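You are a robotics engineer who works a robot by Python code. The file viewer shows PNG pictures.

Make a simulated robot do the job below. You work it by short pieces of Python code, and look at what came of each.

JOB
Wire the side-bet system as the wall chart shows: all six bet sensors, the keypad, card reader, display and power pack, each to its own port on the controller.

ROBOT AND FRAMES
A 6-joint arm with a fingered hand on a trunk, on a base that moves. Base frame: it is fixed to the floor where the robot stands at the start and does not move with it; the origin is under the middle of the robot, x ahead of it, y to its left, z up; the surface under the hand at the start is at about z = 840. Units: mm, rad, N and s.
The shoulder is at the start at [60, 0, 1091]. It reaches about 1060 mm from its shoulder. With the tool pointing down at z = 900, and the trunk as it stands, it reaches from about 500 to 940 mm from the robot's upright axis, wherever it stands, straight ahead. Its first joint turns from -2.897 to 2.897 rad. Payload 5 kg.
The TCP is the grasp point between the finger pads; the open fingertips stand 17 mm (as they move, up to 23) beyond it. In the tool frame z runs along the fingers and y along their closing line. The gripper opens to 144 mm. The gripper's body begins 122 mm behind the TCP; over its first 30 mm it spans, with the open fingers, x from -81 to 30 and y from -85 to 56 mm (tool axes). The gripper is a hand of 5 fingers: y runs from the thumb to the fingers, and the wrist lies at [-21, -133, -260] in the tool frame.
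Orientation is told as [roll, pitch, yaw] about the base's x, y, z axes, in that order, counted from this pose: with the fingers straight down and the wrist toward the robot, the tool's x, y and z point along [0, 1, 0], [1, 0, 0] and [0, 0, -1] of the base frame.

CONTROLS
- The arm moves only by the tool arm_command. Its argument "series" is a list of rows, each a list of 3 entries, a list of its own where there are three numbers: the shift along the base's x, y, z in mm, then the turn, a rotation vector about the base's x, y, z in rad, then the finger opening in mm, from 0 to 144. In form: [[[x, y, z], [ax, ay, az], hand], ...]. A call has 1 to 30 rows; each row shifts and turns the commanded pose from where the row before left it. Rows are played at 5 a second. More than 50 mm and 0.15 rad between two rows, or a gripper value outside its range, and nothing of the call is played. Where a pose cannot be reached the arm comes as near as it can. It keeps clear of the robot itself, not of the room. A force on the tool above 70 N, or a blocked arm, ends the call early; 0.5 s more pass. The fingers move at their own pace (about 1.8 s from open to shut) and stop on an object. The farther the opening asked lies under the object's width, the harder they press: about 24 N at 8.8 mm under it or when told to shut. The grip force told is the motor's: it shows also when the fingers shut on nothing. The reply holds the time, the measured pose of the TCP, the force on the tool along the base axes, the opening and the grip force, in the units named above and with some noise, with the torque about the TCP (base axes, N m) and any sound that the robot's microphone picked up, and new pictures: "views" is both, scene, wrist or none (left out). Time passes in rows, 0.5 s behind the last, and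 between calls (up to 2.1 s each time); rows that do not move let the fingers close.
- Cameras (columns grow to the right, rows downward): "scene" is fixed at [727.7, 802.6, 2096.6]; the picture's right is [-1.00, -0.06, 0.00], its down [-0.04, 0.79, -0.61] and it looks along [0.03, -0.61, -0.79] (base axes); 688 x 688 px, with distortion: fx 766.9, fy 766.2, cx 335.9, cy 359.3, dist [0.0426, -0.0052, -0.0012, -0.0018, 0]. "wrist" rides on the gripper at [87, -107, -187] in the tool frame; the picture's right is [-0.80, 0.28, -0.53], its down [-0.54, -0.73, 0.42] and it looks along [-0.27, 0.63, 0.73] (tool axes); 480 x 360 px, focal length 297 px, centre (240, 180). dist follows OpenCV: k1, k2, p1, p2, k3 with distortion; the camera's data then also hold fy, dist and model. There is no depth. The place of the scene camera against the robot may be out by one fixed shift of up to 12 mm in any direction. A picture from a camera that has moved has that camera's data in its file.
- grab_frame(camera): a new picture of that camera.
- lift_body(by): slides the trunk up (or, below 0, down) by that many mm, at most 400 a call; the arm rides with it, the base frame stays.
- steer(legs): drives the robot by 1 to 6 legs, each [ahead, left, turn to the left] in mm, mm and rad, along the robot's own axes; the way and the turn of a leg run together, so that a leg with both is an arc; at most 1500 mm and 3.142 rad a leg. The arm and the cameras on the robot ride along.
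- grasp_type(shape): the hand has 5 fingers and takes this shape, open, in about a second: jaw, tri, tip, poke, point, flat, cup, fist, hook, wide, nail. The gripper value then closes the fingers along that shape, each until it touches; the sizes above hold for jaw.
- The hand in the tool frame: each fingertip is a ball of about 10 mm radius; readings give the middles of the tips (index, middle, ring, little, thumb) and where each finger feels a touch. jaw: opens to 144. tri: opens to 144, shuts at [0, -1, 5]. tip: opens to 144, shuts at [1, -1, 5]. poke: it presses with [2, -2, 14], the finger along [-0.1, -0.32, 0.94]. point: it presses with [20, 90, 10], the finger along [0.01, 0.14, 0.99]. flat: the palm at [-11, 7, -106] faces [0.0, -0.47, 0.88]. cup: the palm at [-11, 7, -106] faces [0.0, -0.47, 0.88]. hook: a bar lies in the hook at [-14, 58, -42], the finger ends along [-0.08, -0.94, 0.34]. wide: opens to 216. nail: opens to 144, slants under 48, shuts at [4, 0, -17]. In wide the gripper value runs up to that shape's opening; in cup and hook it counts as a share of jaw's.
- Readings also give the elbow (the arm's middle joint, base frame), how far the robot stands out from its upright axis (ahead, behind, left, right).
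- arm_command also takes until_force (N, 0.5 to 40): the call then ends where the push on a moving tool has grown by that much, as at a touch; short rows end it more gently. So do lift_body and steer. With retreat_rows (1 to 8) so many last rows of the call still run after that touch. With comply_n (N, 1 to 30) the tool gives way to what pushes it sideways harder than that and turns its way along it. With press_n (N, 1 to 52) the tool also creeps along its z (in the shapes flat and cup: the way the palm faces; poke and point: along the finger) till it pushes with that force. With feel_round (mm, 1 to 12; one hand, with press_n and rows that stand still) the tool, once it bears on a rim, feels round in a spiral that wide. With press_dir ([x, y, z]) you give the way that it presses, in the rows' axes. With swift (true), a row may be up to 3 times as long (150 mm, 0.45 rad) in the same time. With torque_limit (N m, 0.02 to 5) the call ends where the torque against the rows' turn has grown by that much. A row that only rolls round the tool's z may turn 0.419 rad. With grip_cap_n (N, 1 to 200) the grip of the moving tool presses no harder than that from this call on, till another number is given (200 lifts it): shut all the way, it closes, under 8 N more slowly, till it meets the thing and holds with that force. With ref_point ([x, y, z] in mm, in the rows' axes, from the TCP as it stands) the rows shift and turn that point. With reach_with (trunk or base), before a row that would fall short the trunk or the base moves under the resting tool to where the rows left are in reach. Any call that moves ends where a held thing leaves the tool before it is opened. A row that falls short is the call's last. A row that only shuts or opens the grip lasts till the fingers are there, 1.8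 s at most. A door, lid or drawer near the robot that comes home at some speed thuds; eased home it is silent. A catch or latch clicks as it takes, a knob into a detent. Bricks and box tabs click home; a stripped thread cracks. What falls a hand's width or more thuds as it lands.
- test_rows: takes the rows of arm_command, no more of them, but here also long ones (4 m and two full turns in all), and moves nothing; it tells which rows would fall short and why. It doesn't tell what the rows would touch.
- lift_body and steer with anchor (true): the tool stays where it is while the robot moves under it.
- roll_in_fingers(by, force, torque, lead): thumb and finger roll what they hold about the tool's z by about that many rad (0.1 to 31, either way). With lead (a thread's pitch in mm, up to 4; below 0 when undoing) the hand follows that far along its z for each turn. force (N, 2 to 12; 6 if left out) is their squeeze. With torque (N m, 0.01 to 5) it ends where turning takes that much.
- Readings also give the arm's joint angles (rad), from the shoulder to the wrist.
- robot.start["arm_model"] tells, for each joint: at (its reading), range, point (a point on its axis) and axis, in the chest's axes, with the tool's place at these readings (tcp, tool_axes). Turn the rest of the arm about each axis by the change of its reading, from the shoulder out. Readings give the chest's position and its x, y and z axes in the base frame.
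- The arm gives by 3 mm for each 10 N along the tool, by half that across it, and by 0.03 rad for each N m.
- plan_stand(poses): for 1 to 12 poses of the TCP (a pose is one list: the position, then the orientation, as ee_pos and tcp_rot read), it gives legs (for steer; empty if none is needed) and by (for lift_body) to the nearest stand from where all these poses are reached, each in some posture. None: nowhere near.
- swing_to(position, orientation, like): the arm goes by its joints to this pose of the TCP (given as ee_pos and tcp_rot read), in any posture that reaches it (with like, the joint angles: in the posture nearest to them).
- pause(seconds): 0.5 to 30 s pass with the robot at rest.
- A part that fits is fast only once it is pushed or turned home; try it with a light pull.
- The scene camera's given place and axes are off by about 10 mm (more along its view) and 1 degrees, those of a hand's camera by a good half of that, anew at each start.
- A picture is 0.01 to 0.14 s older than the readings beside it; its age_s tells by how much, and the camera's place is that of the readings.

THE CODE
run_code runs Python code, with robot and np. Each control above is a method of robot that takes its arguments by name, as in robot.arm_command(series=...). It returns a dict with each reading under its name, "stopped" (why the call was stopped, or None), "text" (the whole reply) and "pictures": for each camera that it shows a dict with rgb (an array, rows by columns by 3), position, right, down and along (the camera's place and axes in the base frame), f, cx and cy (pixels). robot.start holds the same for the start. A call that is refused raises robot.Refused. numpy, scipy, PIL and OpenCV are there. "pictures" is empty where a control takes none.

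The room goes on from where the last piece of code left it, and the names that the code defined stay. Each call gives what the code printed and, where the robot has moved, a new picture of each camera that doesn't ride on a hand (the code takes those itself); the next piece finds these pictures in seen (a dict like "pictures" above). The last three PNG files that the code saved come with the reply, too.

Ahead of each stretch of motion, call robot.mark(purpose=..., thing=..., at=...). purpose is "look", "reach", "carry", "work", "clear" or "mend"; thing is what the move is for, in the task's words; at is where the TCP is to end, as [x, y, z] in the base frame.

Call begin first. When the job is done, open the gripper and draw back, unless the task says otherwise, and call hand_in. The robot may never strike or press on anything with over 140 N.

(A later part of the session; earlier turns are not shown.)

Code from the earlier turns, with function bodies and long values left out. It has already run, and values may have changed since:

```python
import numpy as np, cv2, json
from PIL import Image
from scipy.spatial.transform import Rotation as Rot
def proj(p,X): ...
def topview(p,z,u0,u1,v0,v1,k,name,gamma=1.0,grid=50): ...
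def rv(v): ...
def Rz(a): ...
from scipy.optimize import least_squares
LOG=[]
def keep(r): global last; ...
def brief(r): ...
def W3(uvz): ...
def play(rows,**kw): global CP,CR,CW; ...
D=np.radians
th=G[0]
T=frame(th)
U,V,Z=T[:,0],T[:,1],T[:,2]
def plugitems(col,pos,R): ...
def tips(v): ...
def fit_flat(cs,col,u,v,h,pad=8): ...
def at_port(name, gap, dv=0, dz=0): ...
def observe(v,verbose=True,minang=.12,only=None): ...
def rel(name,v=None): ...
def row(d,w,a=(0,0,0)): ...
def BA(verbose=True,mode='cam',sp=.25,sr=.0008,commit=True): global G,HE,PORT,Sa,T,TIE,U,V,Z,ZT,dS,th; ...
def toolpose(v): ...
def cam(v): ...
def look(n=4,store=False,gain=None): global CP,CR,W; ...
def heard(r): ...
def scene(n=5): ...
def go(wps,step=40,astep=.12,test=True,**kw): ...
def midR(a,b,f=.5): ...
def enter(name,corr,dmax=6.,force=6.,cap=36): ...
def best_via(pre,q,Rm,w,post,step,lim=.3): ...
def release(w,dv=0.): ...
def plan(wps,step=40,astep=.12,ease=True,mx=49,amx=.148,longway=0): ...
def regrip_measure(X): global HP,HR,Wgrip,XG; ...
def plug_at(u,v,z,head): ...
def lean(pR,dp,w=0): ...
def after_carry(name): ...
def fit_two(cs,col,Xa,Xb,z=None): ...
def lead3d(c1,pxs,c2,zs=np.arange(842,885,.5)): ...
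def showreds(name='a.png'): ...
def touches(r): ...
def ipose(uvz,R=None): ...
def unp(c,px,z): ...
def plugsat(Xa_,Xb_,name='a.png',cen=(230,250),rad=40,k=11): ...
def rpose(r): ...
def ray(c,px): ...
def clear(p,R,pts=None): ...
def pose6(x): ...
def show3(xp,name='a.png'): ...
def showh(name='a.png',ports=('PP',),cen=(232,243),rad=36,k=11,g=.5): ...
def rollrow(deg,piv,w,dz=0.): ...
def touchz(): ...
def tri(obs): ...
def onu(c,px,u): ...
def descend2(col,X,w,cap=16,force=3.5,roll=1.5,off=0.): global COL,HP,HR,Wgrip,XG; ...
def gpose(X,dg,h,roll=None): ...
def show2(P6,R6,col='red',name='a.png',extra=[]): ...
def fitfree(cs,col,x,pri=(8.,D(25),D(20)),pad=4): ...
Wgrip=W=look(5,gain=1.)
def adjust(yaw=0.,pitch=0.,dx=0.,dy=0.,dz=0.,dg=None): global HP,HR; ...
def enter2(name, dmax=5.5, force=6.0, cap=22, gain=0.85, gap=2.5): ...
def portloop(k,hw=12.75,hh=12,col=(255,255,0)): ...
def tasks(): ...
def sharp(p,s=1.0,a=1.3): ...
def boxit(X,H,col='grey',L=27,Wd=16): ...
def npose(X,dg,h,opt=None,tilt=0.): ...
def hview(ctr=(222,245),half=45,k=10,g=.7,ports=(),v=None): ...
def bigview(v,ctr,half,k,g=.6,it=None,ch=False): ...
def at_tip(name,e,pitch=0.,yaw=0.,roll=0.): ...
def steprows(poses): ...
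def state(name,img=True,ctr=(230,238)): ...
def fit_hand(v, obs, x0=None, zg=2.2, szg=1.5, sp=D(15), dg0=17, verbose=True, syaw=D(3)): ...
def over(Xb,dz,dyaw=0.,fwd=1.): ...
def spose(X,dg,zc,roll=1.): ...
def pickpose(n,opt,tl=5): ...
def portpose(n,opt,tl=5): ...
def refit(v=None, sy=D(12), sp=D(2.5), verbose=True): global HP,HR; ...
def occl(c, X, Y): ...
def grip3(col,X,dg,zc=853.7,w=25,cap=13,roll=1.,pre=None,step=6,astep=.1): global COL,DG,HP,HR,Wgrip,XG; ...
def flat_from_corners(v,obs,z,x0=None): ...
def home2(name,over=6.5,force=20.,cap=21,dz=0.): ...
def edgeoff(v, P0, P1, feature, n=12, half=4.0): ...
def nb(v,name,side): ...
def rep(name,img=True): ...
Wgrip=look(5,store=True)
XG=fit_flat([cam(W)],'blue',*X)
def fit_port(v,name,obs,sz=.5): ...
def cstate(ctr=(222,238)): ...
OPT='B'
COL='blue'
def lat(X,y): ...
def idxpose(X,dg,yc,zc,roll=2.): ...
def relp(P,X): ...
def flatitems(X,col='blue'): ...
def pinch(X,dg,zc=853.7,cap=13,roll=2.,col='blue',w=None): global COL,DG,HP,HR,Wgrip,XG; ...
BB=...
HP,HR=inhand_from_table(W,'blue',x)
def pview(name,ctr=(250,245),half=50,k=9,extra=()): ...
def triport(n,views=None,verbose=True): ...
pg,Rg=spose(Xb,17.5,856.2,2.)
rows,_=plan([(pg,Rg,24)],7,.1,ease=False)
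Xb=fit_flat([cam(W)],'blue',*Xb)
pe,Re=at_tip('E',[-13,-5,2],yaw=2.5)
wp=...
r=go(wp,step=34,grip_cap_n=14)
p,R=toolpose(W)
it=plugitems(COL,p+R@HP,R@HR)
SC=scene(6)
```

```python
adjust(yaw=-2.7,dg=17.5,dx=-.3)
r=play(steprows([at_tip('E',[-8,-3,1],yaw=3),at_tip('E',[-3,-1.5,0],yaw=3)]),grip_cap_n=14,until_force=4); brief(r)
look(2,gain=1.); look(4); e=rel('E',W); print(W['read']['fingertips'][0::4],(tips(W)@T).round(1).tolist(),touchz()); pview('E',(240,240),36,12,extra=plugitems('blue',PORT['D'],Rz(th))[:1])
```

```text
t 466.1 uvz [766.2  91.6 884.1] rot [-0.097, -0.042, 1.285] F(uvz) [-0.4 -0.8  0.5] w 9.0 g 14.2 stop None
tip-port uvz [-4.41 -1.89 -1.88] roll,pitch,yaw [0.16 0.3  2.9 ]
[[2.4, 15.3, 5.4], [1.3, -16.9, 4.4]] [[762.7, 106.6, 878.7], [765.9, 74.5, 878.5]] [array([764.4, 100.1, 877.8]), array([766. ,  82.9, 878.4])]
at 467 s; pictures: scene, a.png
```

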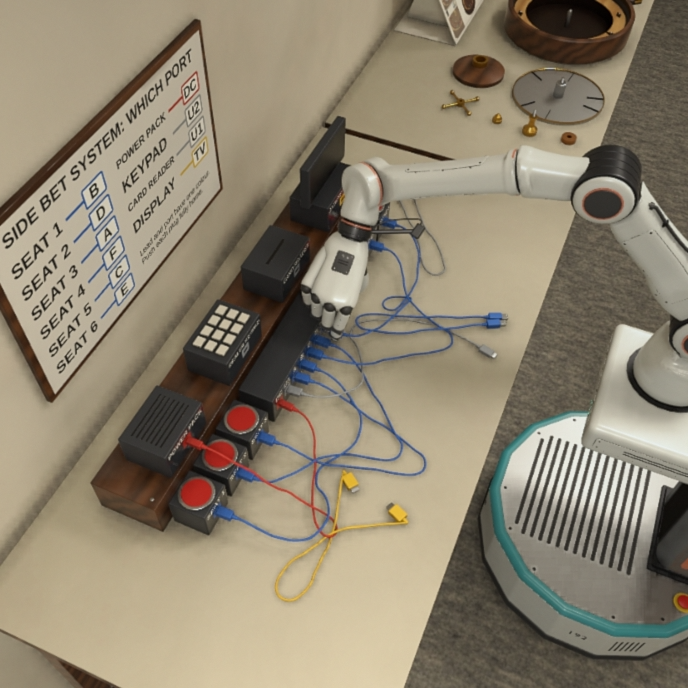

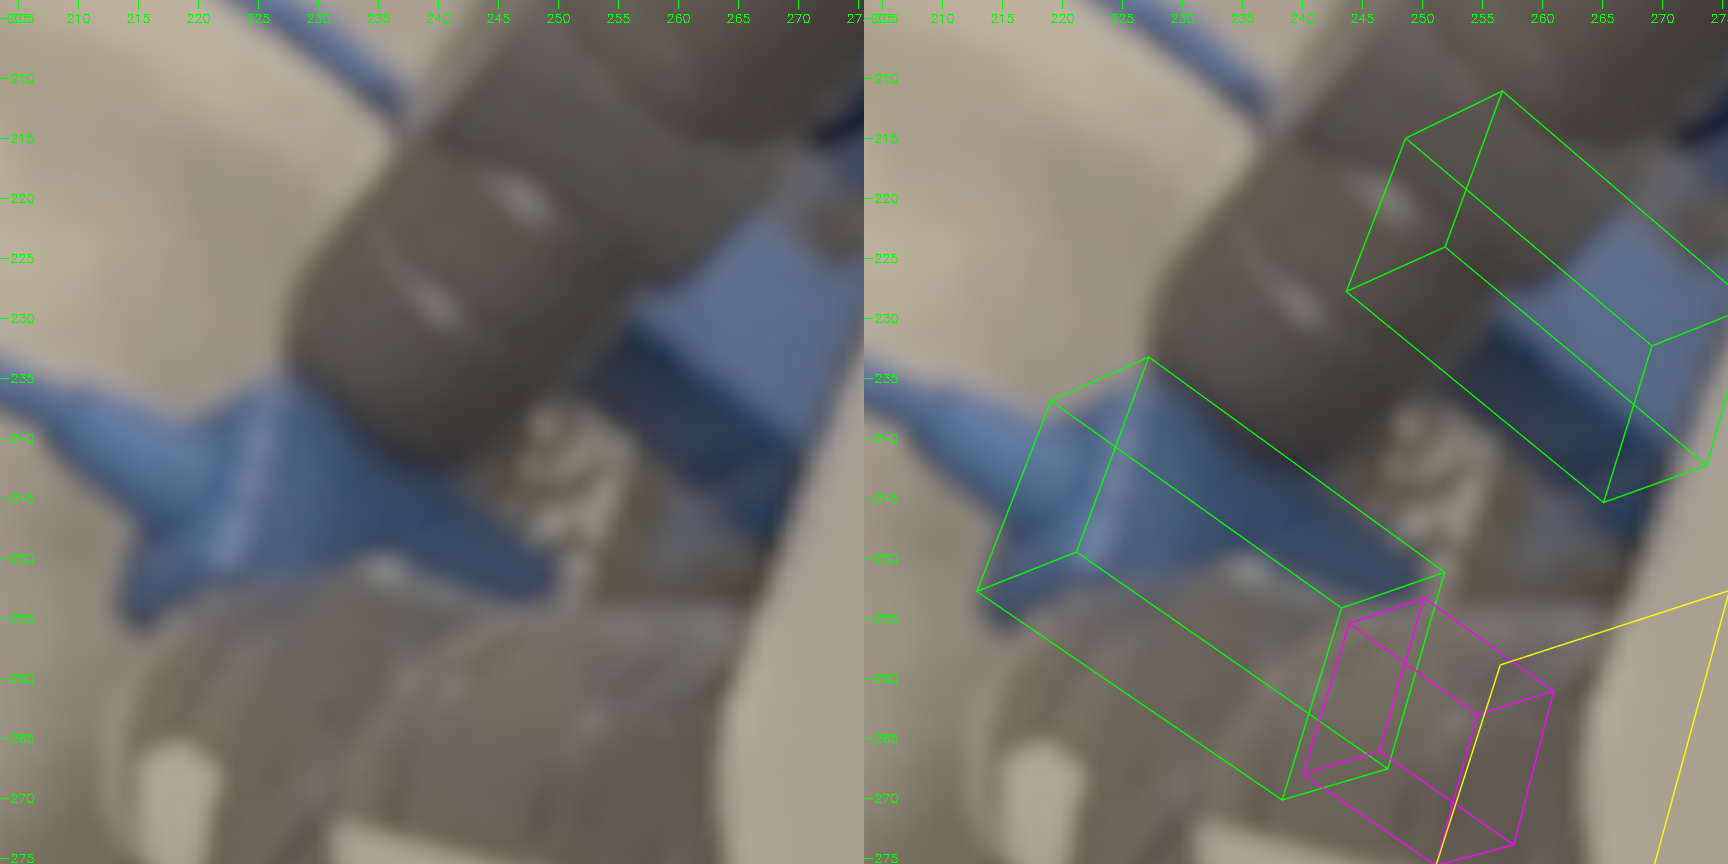

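```python
look(8)
obs=[(BB['LR'],(227.4,234.1)),(BB['LF'],(251.,250.9)),(BB['RRb'],(212.9,254.5)),(BB['RR'],(221.7,251.2))]
for zg,szg,sp in[(7.4,.7,D(2)),(7.4,2,D(6))]:
    P,Q=fit_hand(W,obs,x0=np.r_[HP,0,D(6),0],zg=zg,szg=szg,dg0=17.5,sp=D(30)); p,R=toolpose(W); tip=p+R@(P+Q[:,0]*12.5); print(((tip-PORT['E'])@T).round(1),np.degrees(Rot.from_matrix(Rz(-th)@R@Q).as_rotvec()).round(1))
obs0=[(BB['LR'],(227.2,233.4)),(BB['LF'],(251.7,249.7)),(BB['RRb'],(213.4,253.9)),(BB['RR'],(221.8,250.3))]
P0,Q0=fit_hand(Wgrip,obs0,x0=np.r_[HP,0,D(6),0],zg=7.4,szg=.7,dg0=17.5,sp=D(30)); p,R=toolpose(Wgrip); print(((p+R@P0)@T).round(1),np.degrees(Rot.from_matrix(Rz(-th-XG[2])@R@Q0).as_rotvec()).round(1))
Image.fromarray(np.hstack([bigview(Wgrip,(235,245),26,16,g=.5),bigview(W,(235,245),26,16,g=.5)])).save('a.png')
```

```text
HP [-16.4   0.2  15.4] yaw,pitch,roll [ 2.4  8.3 -2.1] +- [0.9 1.5 2. ] grip at [-19.6   0.4   7.7] res [-1.1  0.9  0.1  0.   0.9 -1.1  0.5 -0.4  0.9  0.5 -0.3  0.2  0.1  0.3]
[-3.9  0.1 -4.1] [-0.2  2.7  6.4]
HP [-16.6   0.4  15.8] yaw,pitch,roll [ 2.4  8.2 -1.9] +- [0.9 1.6 2. ] grip at [-19.8   0.3   8.2] res [-1.1  1.   0.   0.1  0.9 -1.1  0.3 -0.3  0.5  0.4 -0.3  0.2  0.   0.3]
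[-3.7  0.3 -4.5] [0.1 2.6 6.4]
HP [-16.2   0.6  14. ] yaw,pitch,roll [ 2.7  6.5 -2.3] +- [0.9 1.6 2. ] grip at [-17.8  -0.1   7.2] res [-0.9  0.8  0.   0.3  0.5 -0.8  0.2 -0.1 -0.2 -0.3 -0.   0.6 -0.2  0.2]
[ 659.7 -421.8  846.2] [-0.4  0.5  1.1]
at 470 s; pictures: a.png
```

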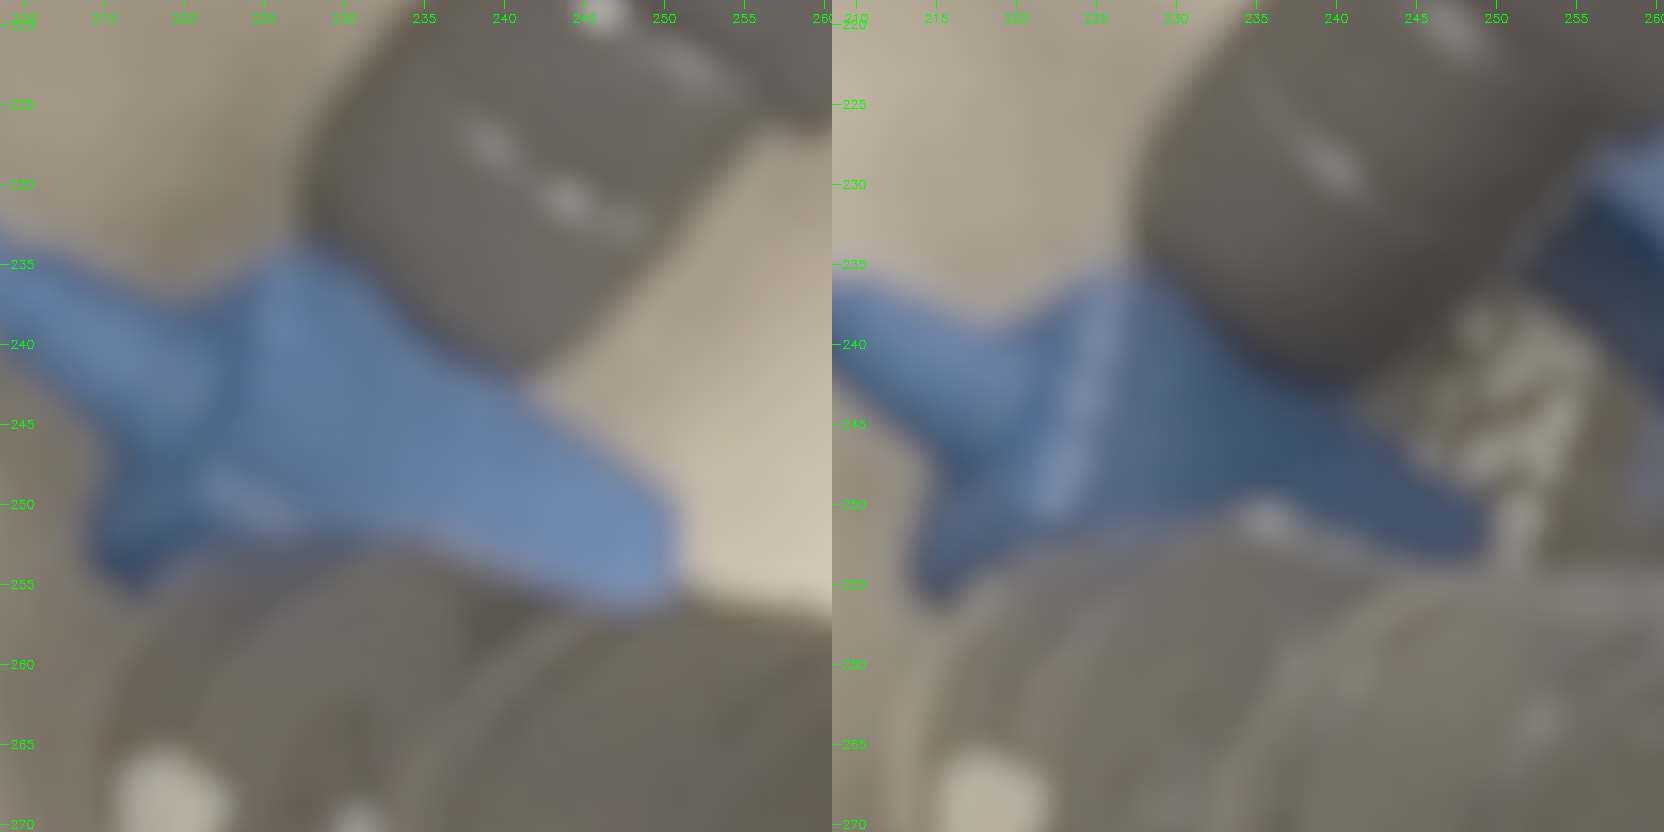

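```python
Rb=np.array([[-1,0,0],[0,1,0],[0,0,-1.]]).T
HP=np.array([-16.2,-.1,14.8]); HR=Rb@Rz(D(1.2))@rv([0,D(7.4),0])@rv([D(-2),0,0])
rel('E',W)
r=play(steprows([at_tip('E',[-3,0,0],yaw=3,pitch=.5)]),grip_cap_n=14,until_force=4); brief(r)
look(2,gain=1.); e=rel('E',W)
robot.mark(purpose='work',thing='push the seat 6 plug into port E',at=at_port('E',-12)[0].tolist())
r,e=enter('E',(-.7*e[1],-.7*e[2]),dmax=5.,force=6.,cap=15); print(W['read']['fingertips'][0::4],(tips(W)@T).round(1).tolist(),touchz()); pview('E',(240,240),36,12,extra=plugitems('blue',PORT['D'],Rz(th))[:1])
```

```text
tip-port uvz [-4.1  -0.58 -3.36] roll,pitch,yaw [0.14 1.81 5.21]
t 471.0 uvz [768.   95.1 887. ] rot [-0.125, -0.036, 1.252] F(uvz) [ 0.1 -1.2 -0.6] w 9.0 g 14.0 stop None
tip-port uvz [-1.77  1.15  1.01] roll,pitch,yaw [-0.23  0.24  3.31]
t 472.8 uvz [771.5  95.  886.5] rot [-0.12, -0.035, 1.253] F(uvz) [-2.4 -0.9  0.2] w 11.2 g 14.8 stop stopped in row 4: the force on the tool changed by as much as was asked; the commanded pose now lies on the row's line, as far along as the tool got
depth [1.9 1.2 0.1] []
[[2.2, 14.9, 6.0], [1.3, -16.9, 4.4]] [[769.2, 109.1, 880.8], [771.1, 77.3, 881.4]] [array([769.4, 102. , 879.8]), array([769.4,  86.3, 880.8])]
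at 473 s; pictures: scene, a.png
```

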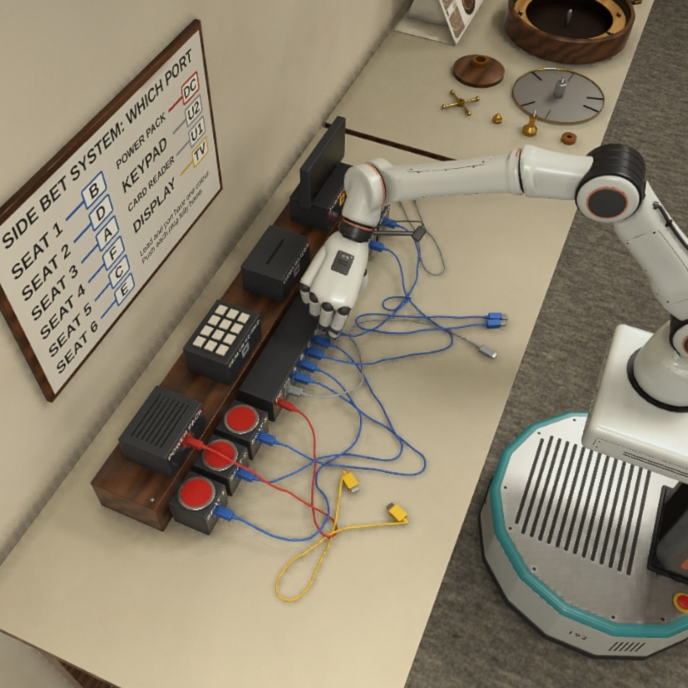

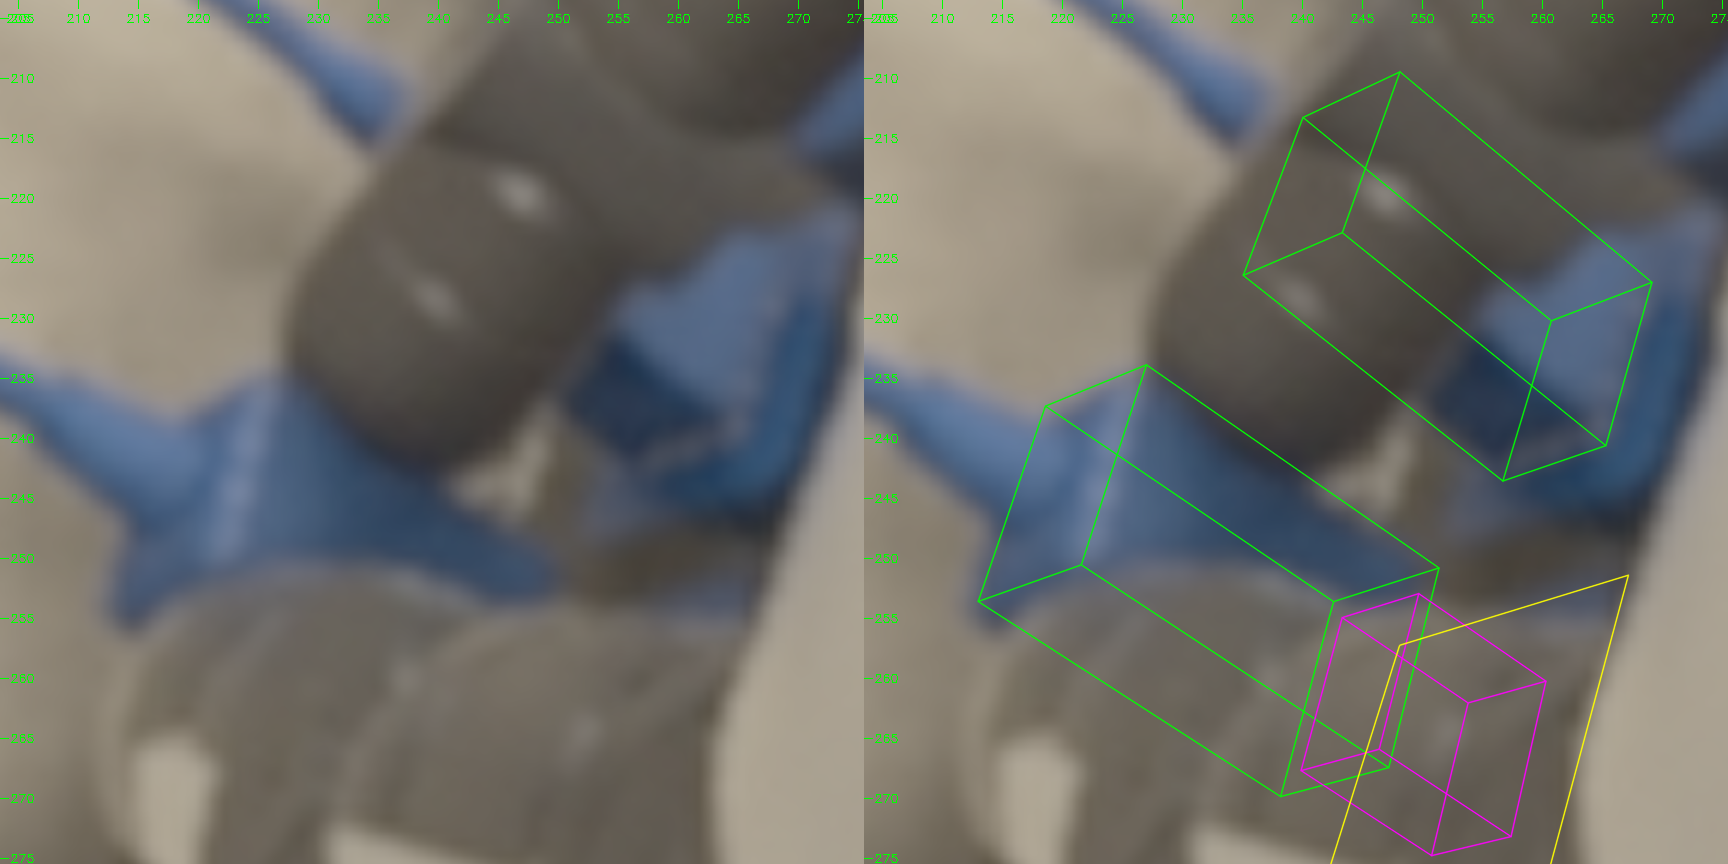

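```python
r=play([row([-2.5,-.5,0],0),row([0,-1.3,.2],0),row([2,0,0],0),row([2,0,0],0),row([2,0,0],0)],until_force=6,grip_cap_n=15); brief(r)
look(2,gain=1.); look(4); e=rel('E',W); print(W['read']['fingertips'][0::4],(tips(W)@T).round(1).tolist(),touchz()); pview('E',(240,240),36,12,extra=plugitems('blue',PORT['D'],Rz(th))[:1])
```

```text
t 474.5 uvz [771.4  93.3 885.2] rot [-0.115, -0.037, 1.255] F(uvz) [-1.9  0.3 -0.2] w 11.1 g 14.9 stop stopped in row 5: the force on the tool changed by as much as was asked; the commanded pose now lies on the row's line, as far along as the tool got
tip-port uvz [ 1.5  -0.56 -0.98] roll,pitch,yaw [-0.05  0.76  3.44]
[[2.0, 14.5, 6.6], [1.4, -15.3, 3.8]] [[769.1, 106.9, 879.3], [770.5, 77.1, 881.1]] [array([769.6, 100.9, 879.1]), array([770.7,  84.1, 880.2])]
at 474 s; pictures: scene, a.png
```

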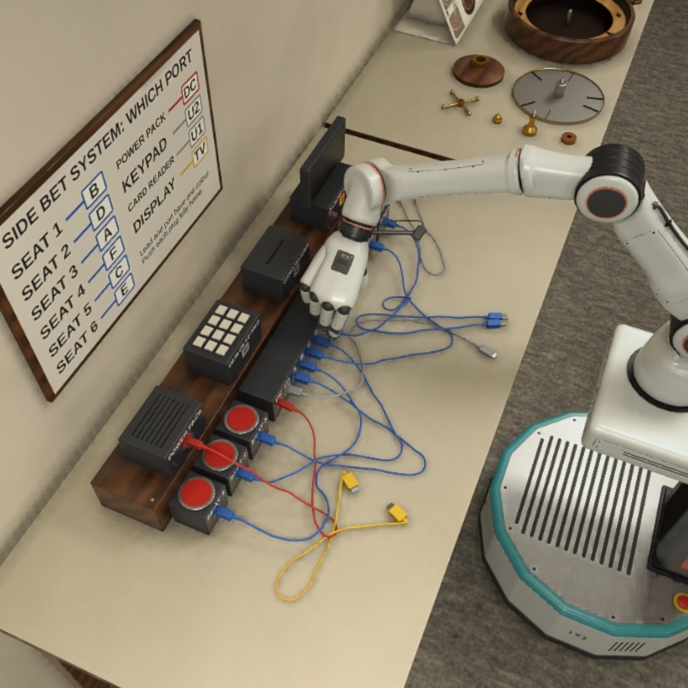

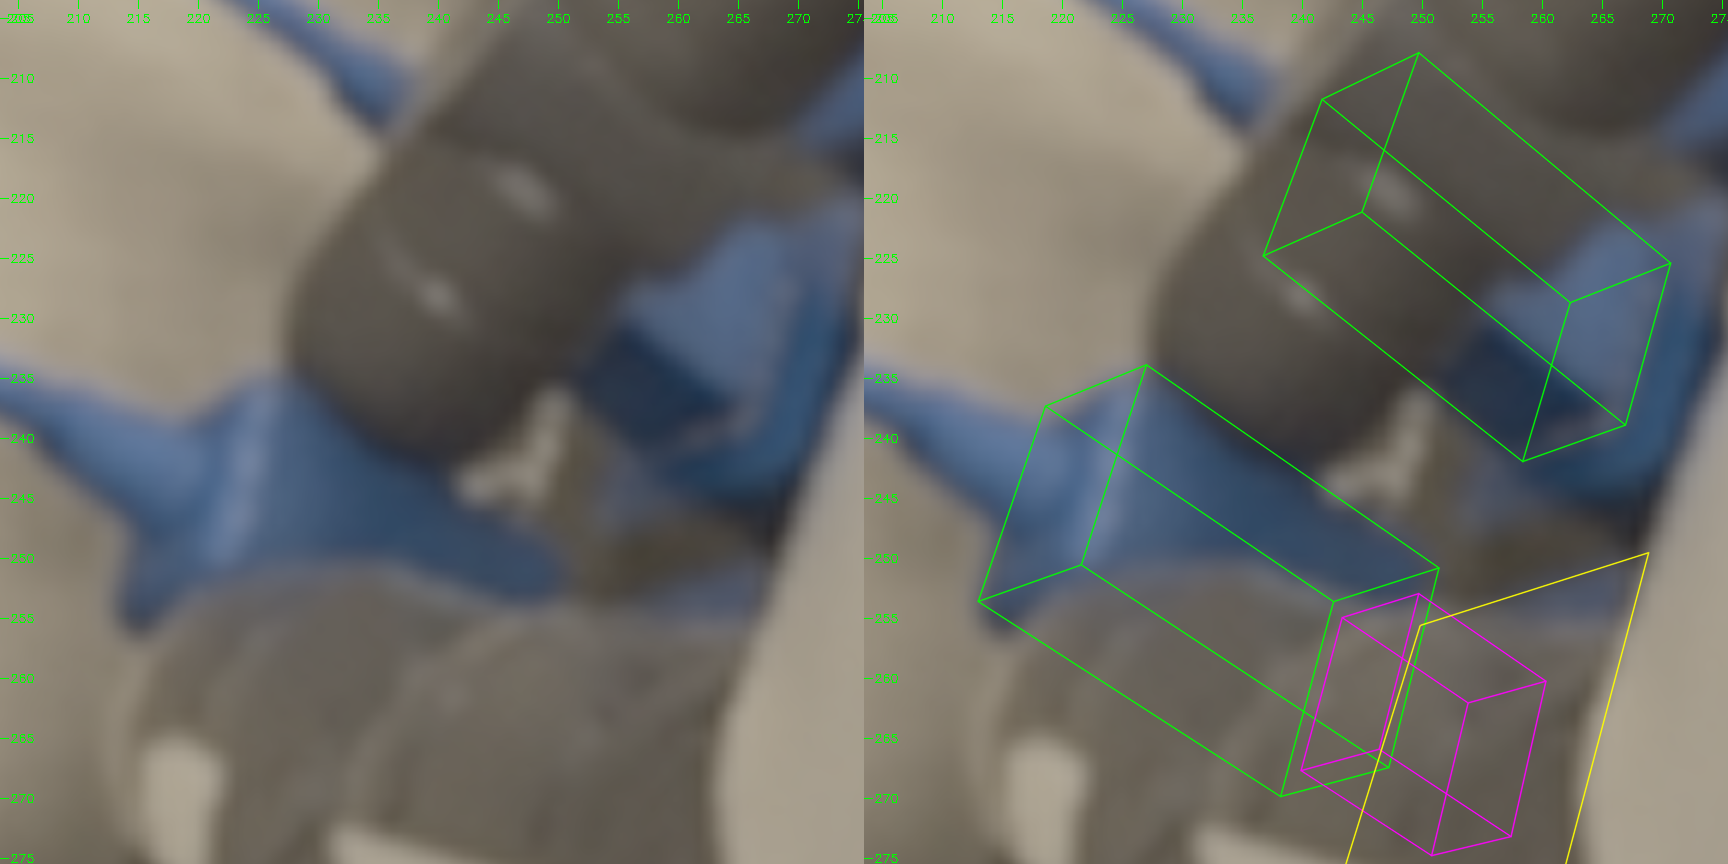

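```python
r=play([row([.8,.3,.9],0),row([1.8,0,0],0),row([1.8,0,0],0)],until_force=7.5,grip_cap_n=16); brief(r)
look(2,gain=1.); look(4); e=rel('E',W); print(W['read']['fingertips'][0::4],(tips(W)@T).round(1).tolist(),touchz(),r['torque']); pview('E',(240,240),36,12,extra=plugitems('blue',PORT['D'],Rz(th))[:1])
```

```text
t 475.3 uvz [772.6  93.3 887.6] rot [-0.111, -0.04, 1.254] F(uvz) [-8.6  1.3  0.2] w 11.2 g 15.9 stop None
tip-port uvz [ 2.55 -0.22  1.02] roll,pitch,yaw [0.02 1.   3.39]
[[2.0, 14.5, 6.6], [1.7, -16.6, 4.1]] [[770.2, 107.3, 881.5], [771.4, 76.1, 882.8]] [array([770.2, 100.5, 881. ]), array([771.4,  84.4, 882.2])] [0.09, 0.11, 0.01]
at 475 s; pictures: scene, a.png
```

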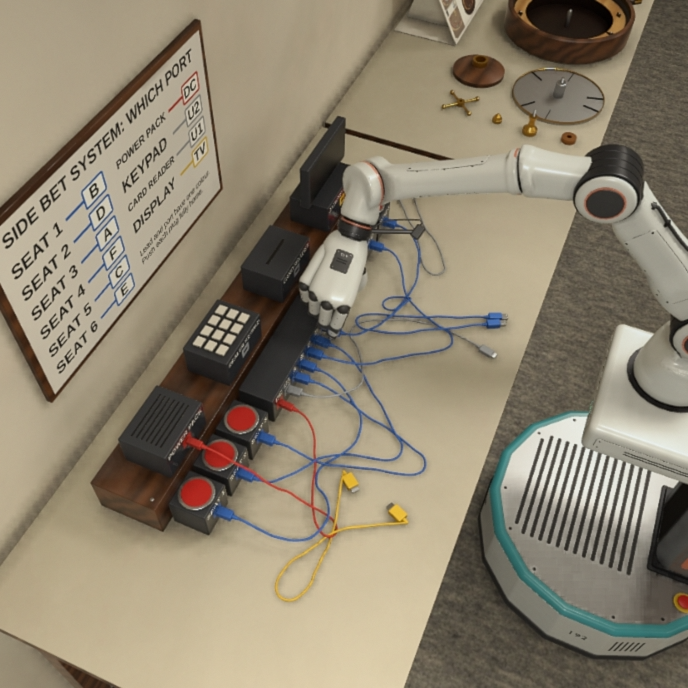

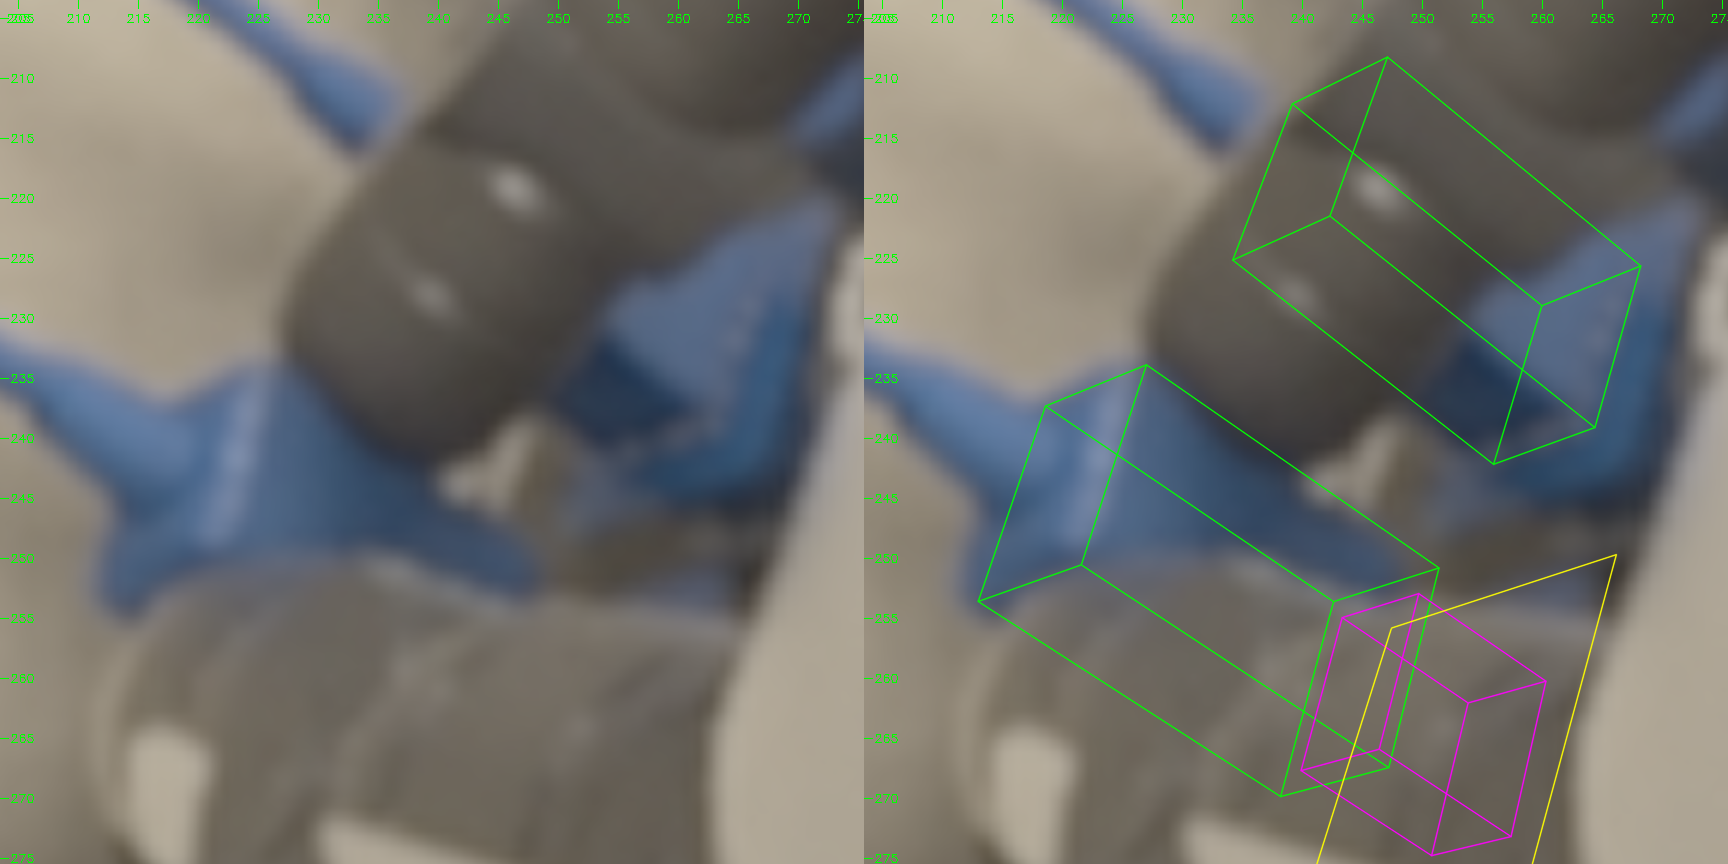

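```python
r1=keep(robot.pause(seconds=1.2)); print(r1['text'])
for l in LOG[-9:]: print(l['time'],(np.array(l['ee_pos'])@T).round(1),(np.array(l['wrist_force'])@T).round(1),(np.array(l['torque'])@T).round(3))
```

```text
time: 476.5
ee_pos: [756.7, -181.3, 887.6]
tcp_rot: [-0.11, -0.039, 1.252]
wrist_force: [-8.6, 5.7, 1.6]
mean force: [-8.22, 4.88, 0.64]
torque: [0.08, 0.04, 0.05]
gripper_width: 9.4
grip_force: 16.4
shape: tip
fingertips: [[2.0, 14.5, 6.6], [-11.8, -3.4, -82.6], [-36.1, -6.5, -93.2], [-52.2, -8.0, -99.3], [1.7, -16.6, 4.1]]
touch: [[2.6, 8.2, 6.3], -, -, -, [1.5, -8.4, 5.2]]
joint angles: [-0.096, 0.674, 0.0, 1.255, 0.353, 1.388, -2.227]
elbow: [319.1, -214.7, 1249.8]
trunk travel left (down, up): [-408.0, 182.0]
robot x, y, heading: [18.3, -128.9, -0.352]
stands out: [783.0, 319.0, 319.0, 319.0]
chest position: [20.2, -128.9, 998.8]
chest axes: [[0.9385, -0.3453, -0.0009], [0.3453, 0.9385, -0.0008], [0.0011, 0.0005, 1.0]]
452.0 [ 664.9 -406.7  860.6] [-1.2 -0.1  0.9] [-0.001  0.032  0.01 ]
453.7 [ 665.  -404.1  858.2] [ 0.5 -0.1 -0.2] [ 0.029 -0.021  0.   ]
459.8 [756.8  87.3 887.6] [-0.5 -0.2  0. ] [-0.014 -0.048  0.02 ]
466.1 [766.2  91.6 884.1] [-0.4 -0.8  0.5] [ 0.014 -0.038  0.02 ]
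471.0 [768.   95.1 887. ] [ 0.1 -1.2 -0.6] [-0.042  0.027  0.01 ]
472.8 [771.5  95.  886.5] [-2.4 -0.9  0.2] [0.047 0.017 0.03 ]
474.5 [771.4  93.3 885.2] [-1.9  0.3 -0.2] [0.028 0.01  0.07 ]
475.3 [772.6  93.3 887.6] [-8.6  1.3  0.2] [0.046 0.134 0.01 ]
476.5 [772.5  93.2 887.6] [-10.    2.4   1.6] [0.061 0.065 0.05 ]
at 477 s; pictures: scene
```

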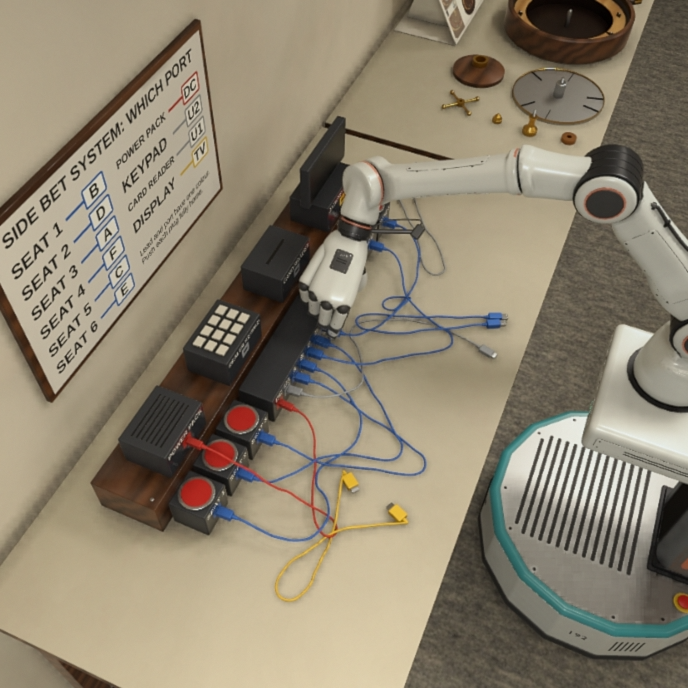

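```python
g=robot.grab_frame(camera='wrist'); print({k:v for k,v in g.items() if k!='pictures'})
```

```text
{'stopped': None, 'text': 'taken', 'taken': ''}
at 477 s; pictures: none, as the robot has not moved
```

```python
import re
def meanft(n,prev=()):
    Fs=[];Ts=[np.array(l['torque'])@T for l in prev];Ps=[]
    for i in range(n):
        r=keep(robot.pause(seconds=.5)); Fs.append(np.array(r['mean force'])@T); Ts.append(np.array(r['torque'])@T); Ps.append(np.array(r['ee_pos'])@T)
    F,Tq,Pm=np.mean(Fs,0),np.mean(Ts,0),np.mean(Ps,0); print('F',F.round(2),'tau',Tq.round(3),'+-',(np.std(Ts,0)/np.sqrt(len(Ts))).round(3),'P',Pm.round(1)); return F,Tq,Pm
F,Tq,Pm=meanft(8,LOG[-2:])
x=799.6-Pm[0]; z=(Tq[1]*1000+x*F[2])/F[0]; y=(x*F[1]-Tq[2]*1000)/F[0]; print('contact v,z rel port',round(Pm[1]+y-94.6,1),round(Pm[2]+z-873.8,1))
nl=np.array([np.array(l['torque'])@T for l in LOG[-60:] if np.linalg.norm(l['wrist_force'])<1.3]); print(nl.mean(0),nl.std(0),len(nl))
look(4); pview('E',(240,240),36,12,extra=plugitems('blue',PORT['D'],Rz(th))[:1])
```

```text
F [-9.66  1.37  0.32] tau [0.048 0.077 0.032] +- [0.003 0.008 0.005] P [772.5  93.2 887.5]
contact v,z rel port -2.0 4.8
[ 0.005 -0.001  0.008] [0.023 0.028 0.02 ] 25
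at 481 s; pictures: scene, a.png
```

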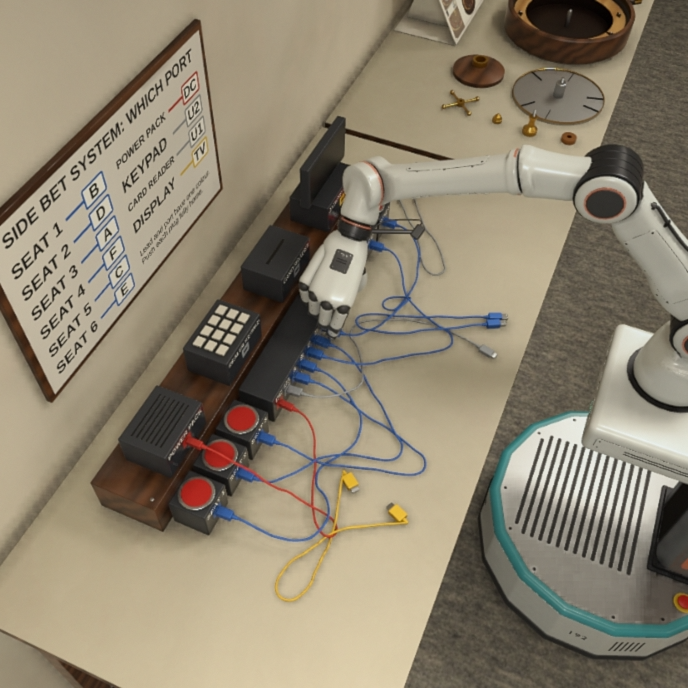

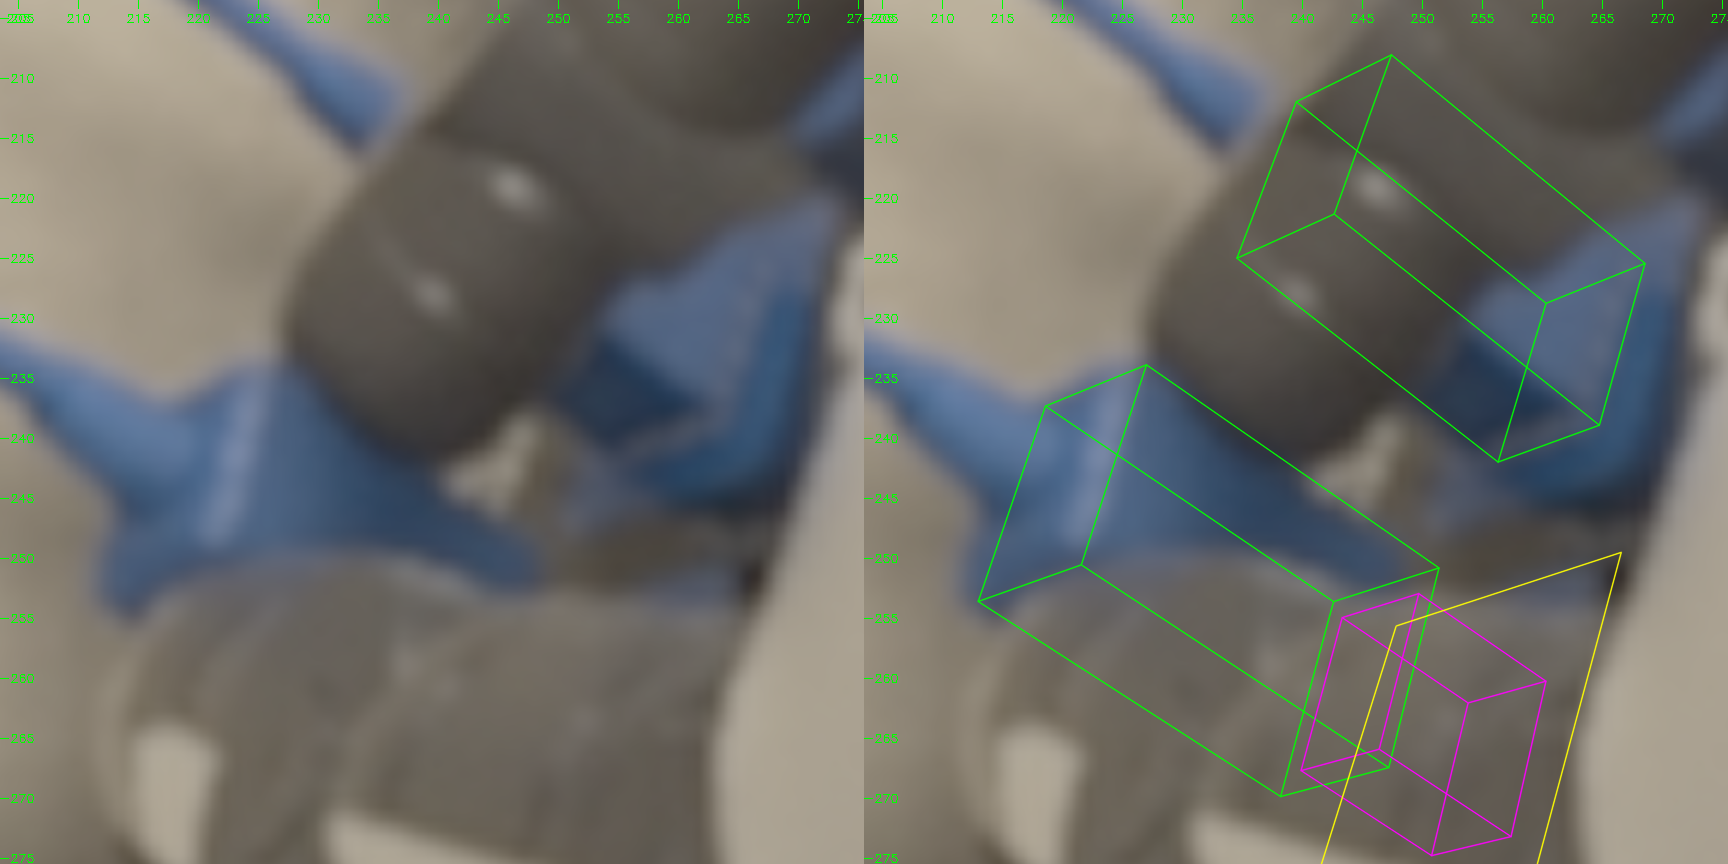

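```python
HP=np.array([-15.9,-.7,13.6]); HR=Rb@Rz(D(1.))@rv([0,D(6.2),0])@rv([D(-2),0,0])
look(2,gain=1.); rel('E',W)
r=play([row([-4,0,0],0),row([-2.5,0,-1],0)],grip_cap_n=14); look(2,gain=1.); brief(r)
r=play(steprows([at_tip('E',[-2.5,0,-.2],yaw=3.2)]),grip_cap_n=14); brief(r)
look(2,gain=1.); look(4); e=rel('E',W); print(W['read']['fingertips'][0::4],(tips(W)@T).round(1).tolist(),touchz(),r['torque']); pview('E',(240,240),36,12,extra=plugitems('blue',PORT['D'],Rz(th))[:1])
```

```text
tip-port uvz [ 2.02 -1.09  2.08] roll,pitch,yaw [ 0.06 -0.14  3.07]
t 481.9 uvz [768.6  92.8 886.9] rot [-0.118, -0.034, 1.254] F(uvz) [-0.8 -1.4 -0.1] w 9.8 g 14.1 stop None
t 483.2 uvz [766.3  93.9 884.8] rot [-0.113, -0.043, 1.254] F(uvz) [0.5 0.7 0.2] w 8.1 g 13.5 stop None
tip-port uvz [-3.14 -0.32  0.02] roll,pitch,yaw [ 0.31 -0.28  3.13]
[[1.4, 15.0, 4.9], [-0.4, -15.9, 4.0]] [[765.3, 108.3, 880.8], [768.1, 77.5, 880.6]] [array([766.7, 101.3, 877. ]), array([765.9,  86.3, 878.4])] [-0.01, -0.03, -0.02]
at 484 s; pictures: scene, a.png
```

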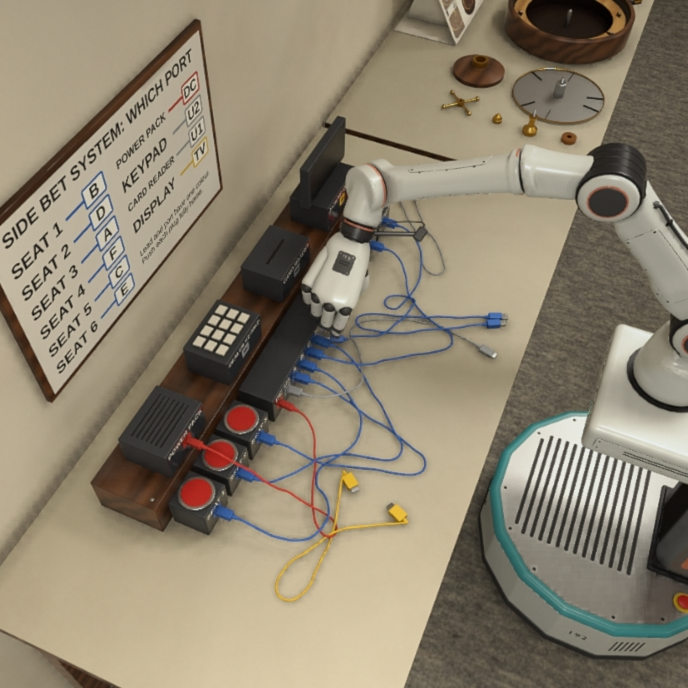

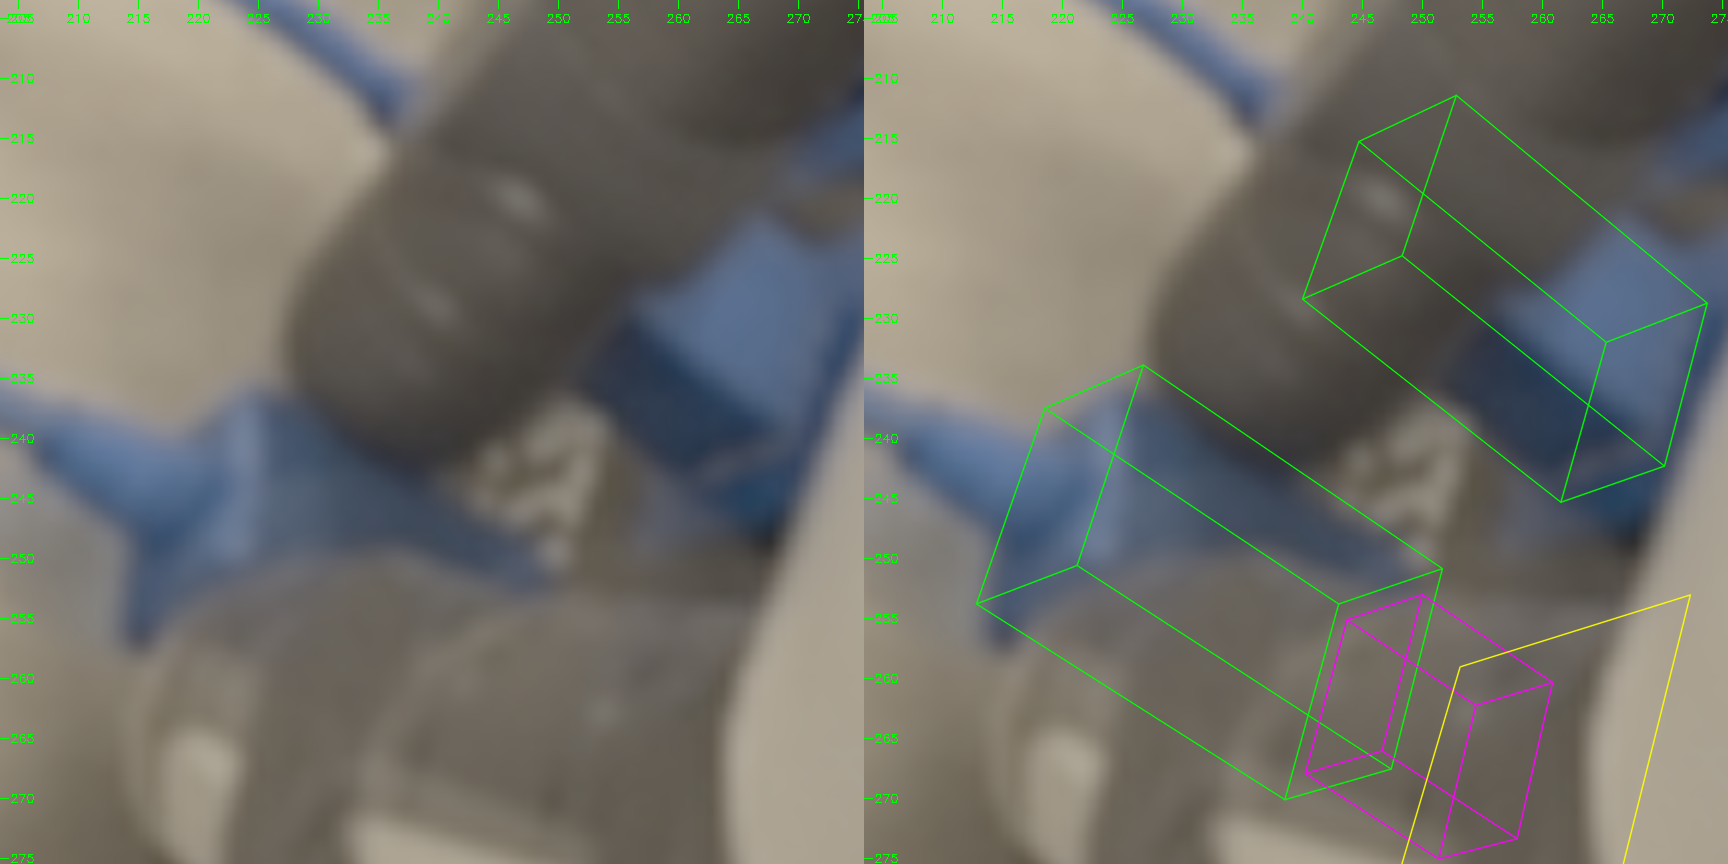

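```python
Wa=look(1); ims=[bigview(look(1),(235,247),26,11,g=.5) for i in range(3)]
look(8)
obs=[(BB['LR'],(224.3,235.5)),(BB['LF'],(249.8,251.5)),(BB['RRb'],(213.3,257.8)),(BB['RR'],(223.,251.5))]
def fit_hand2(v,obs,x0,zg=7.,szg=2.,dg0=17.5,sroll=D(30),sy=1.):
    c=cam(v); p,R=toolpose(v); f=np.array(v['read']['fingertips'])[[0,4]]; mid=f.mean(0)+np.array([0,1.,0]); sg=1 if OPT=='A' else -1
    Rb=np.array([[sg,0,0],[0,-sg,0],[0,0,-1.]]).T
    def pose(x): return np.array(x[:3]),Rb@Rz(x[3])@rv([0,x[4],0])@rv([x[5],0,0])
    def res(x):
        P,Q=pose(x); q=proj(c,(np.array([o[0] for o in obs])@Q.T+P)@R.T+p); ax=P-Q[:,0]*dg0; g=ax-mid
        return np.r_[((q-np.array([o[1] for o in obs]))/.5).ravel(),g[1]/sy,(g[2]-zg)/szg,g[0]/2.5,(x[4]-D(6))/D(6),x[5]/sroll]
    s=least_squares(res,x0); P,Q=pose(s.x); C=np.linalg.inv(s.jac.T@s.jac)
    print('HP',P.round(1),'yaw,pitch,roll',np.degrees(s.x[3:]).round(1),'+-',np.degrees(np.sqrt(np.diag(C))[3:]).round(1),np.sqrt(np.diag(C))[:3].round(1),'res',np.round(s.fun,1)); return P,Q
P,Q=fit_hand2(W,obs,np.r_[HP,0,D(6),0]); p,R=toolpose(W); print(((p+R@(P+Q[:,0]*12.5)-PORT['E'])@T).round(1),np.degrees(Rot.from_matrix(Rz(-th)@R@Q).as_rotvec()).round(1))
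it=plugitems(COL,p+R@P,R@Q)
Image.fromarray(np.vstack([np.hstack(ims),np.hstack([bigview(W,(235,247),26,11,g=.5),bigview(W,(235,247),26,11,g=.5,it=it),bigview(W,(235,247),26,11,ch=True)])])).save('a.png')
```

```text
HP [-17.1  -0.3  15.9] yaw,pitch,roll [  4.2   6.2 -14.8] +- [0.9 1.6 2.2] [0.6 0.7 1.3] res [ 0.5  1.3 -0.3 -0.6  1.  -1.1 -0.8 -0.3 -2.1  1.3 -0.1  0.  -0.5]
[-1.8  0.9 -2.1] [-12.8  -1.1   6.2]
at 484 s; pictures: a.png
```

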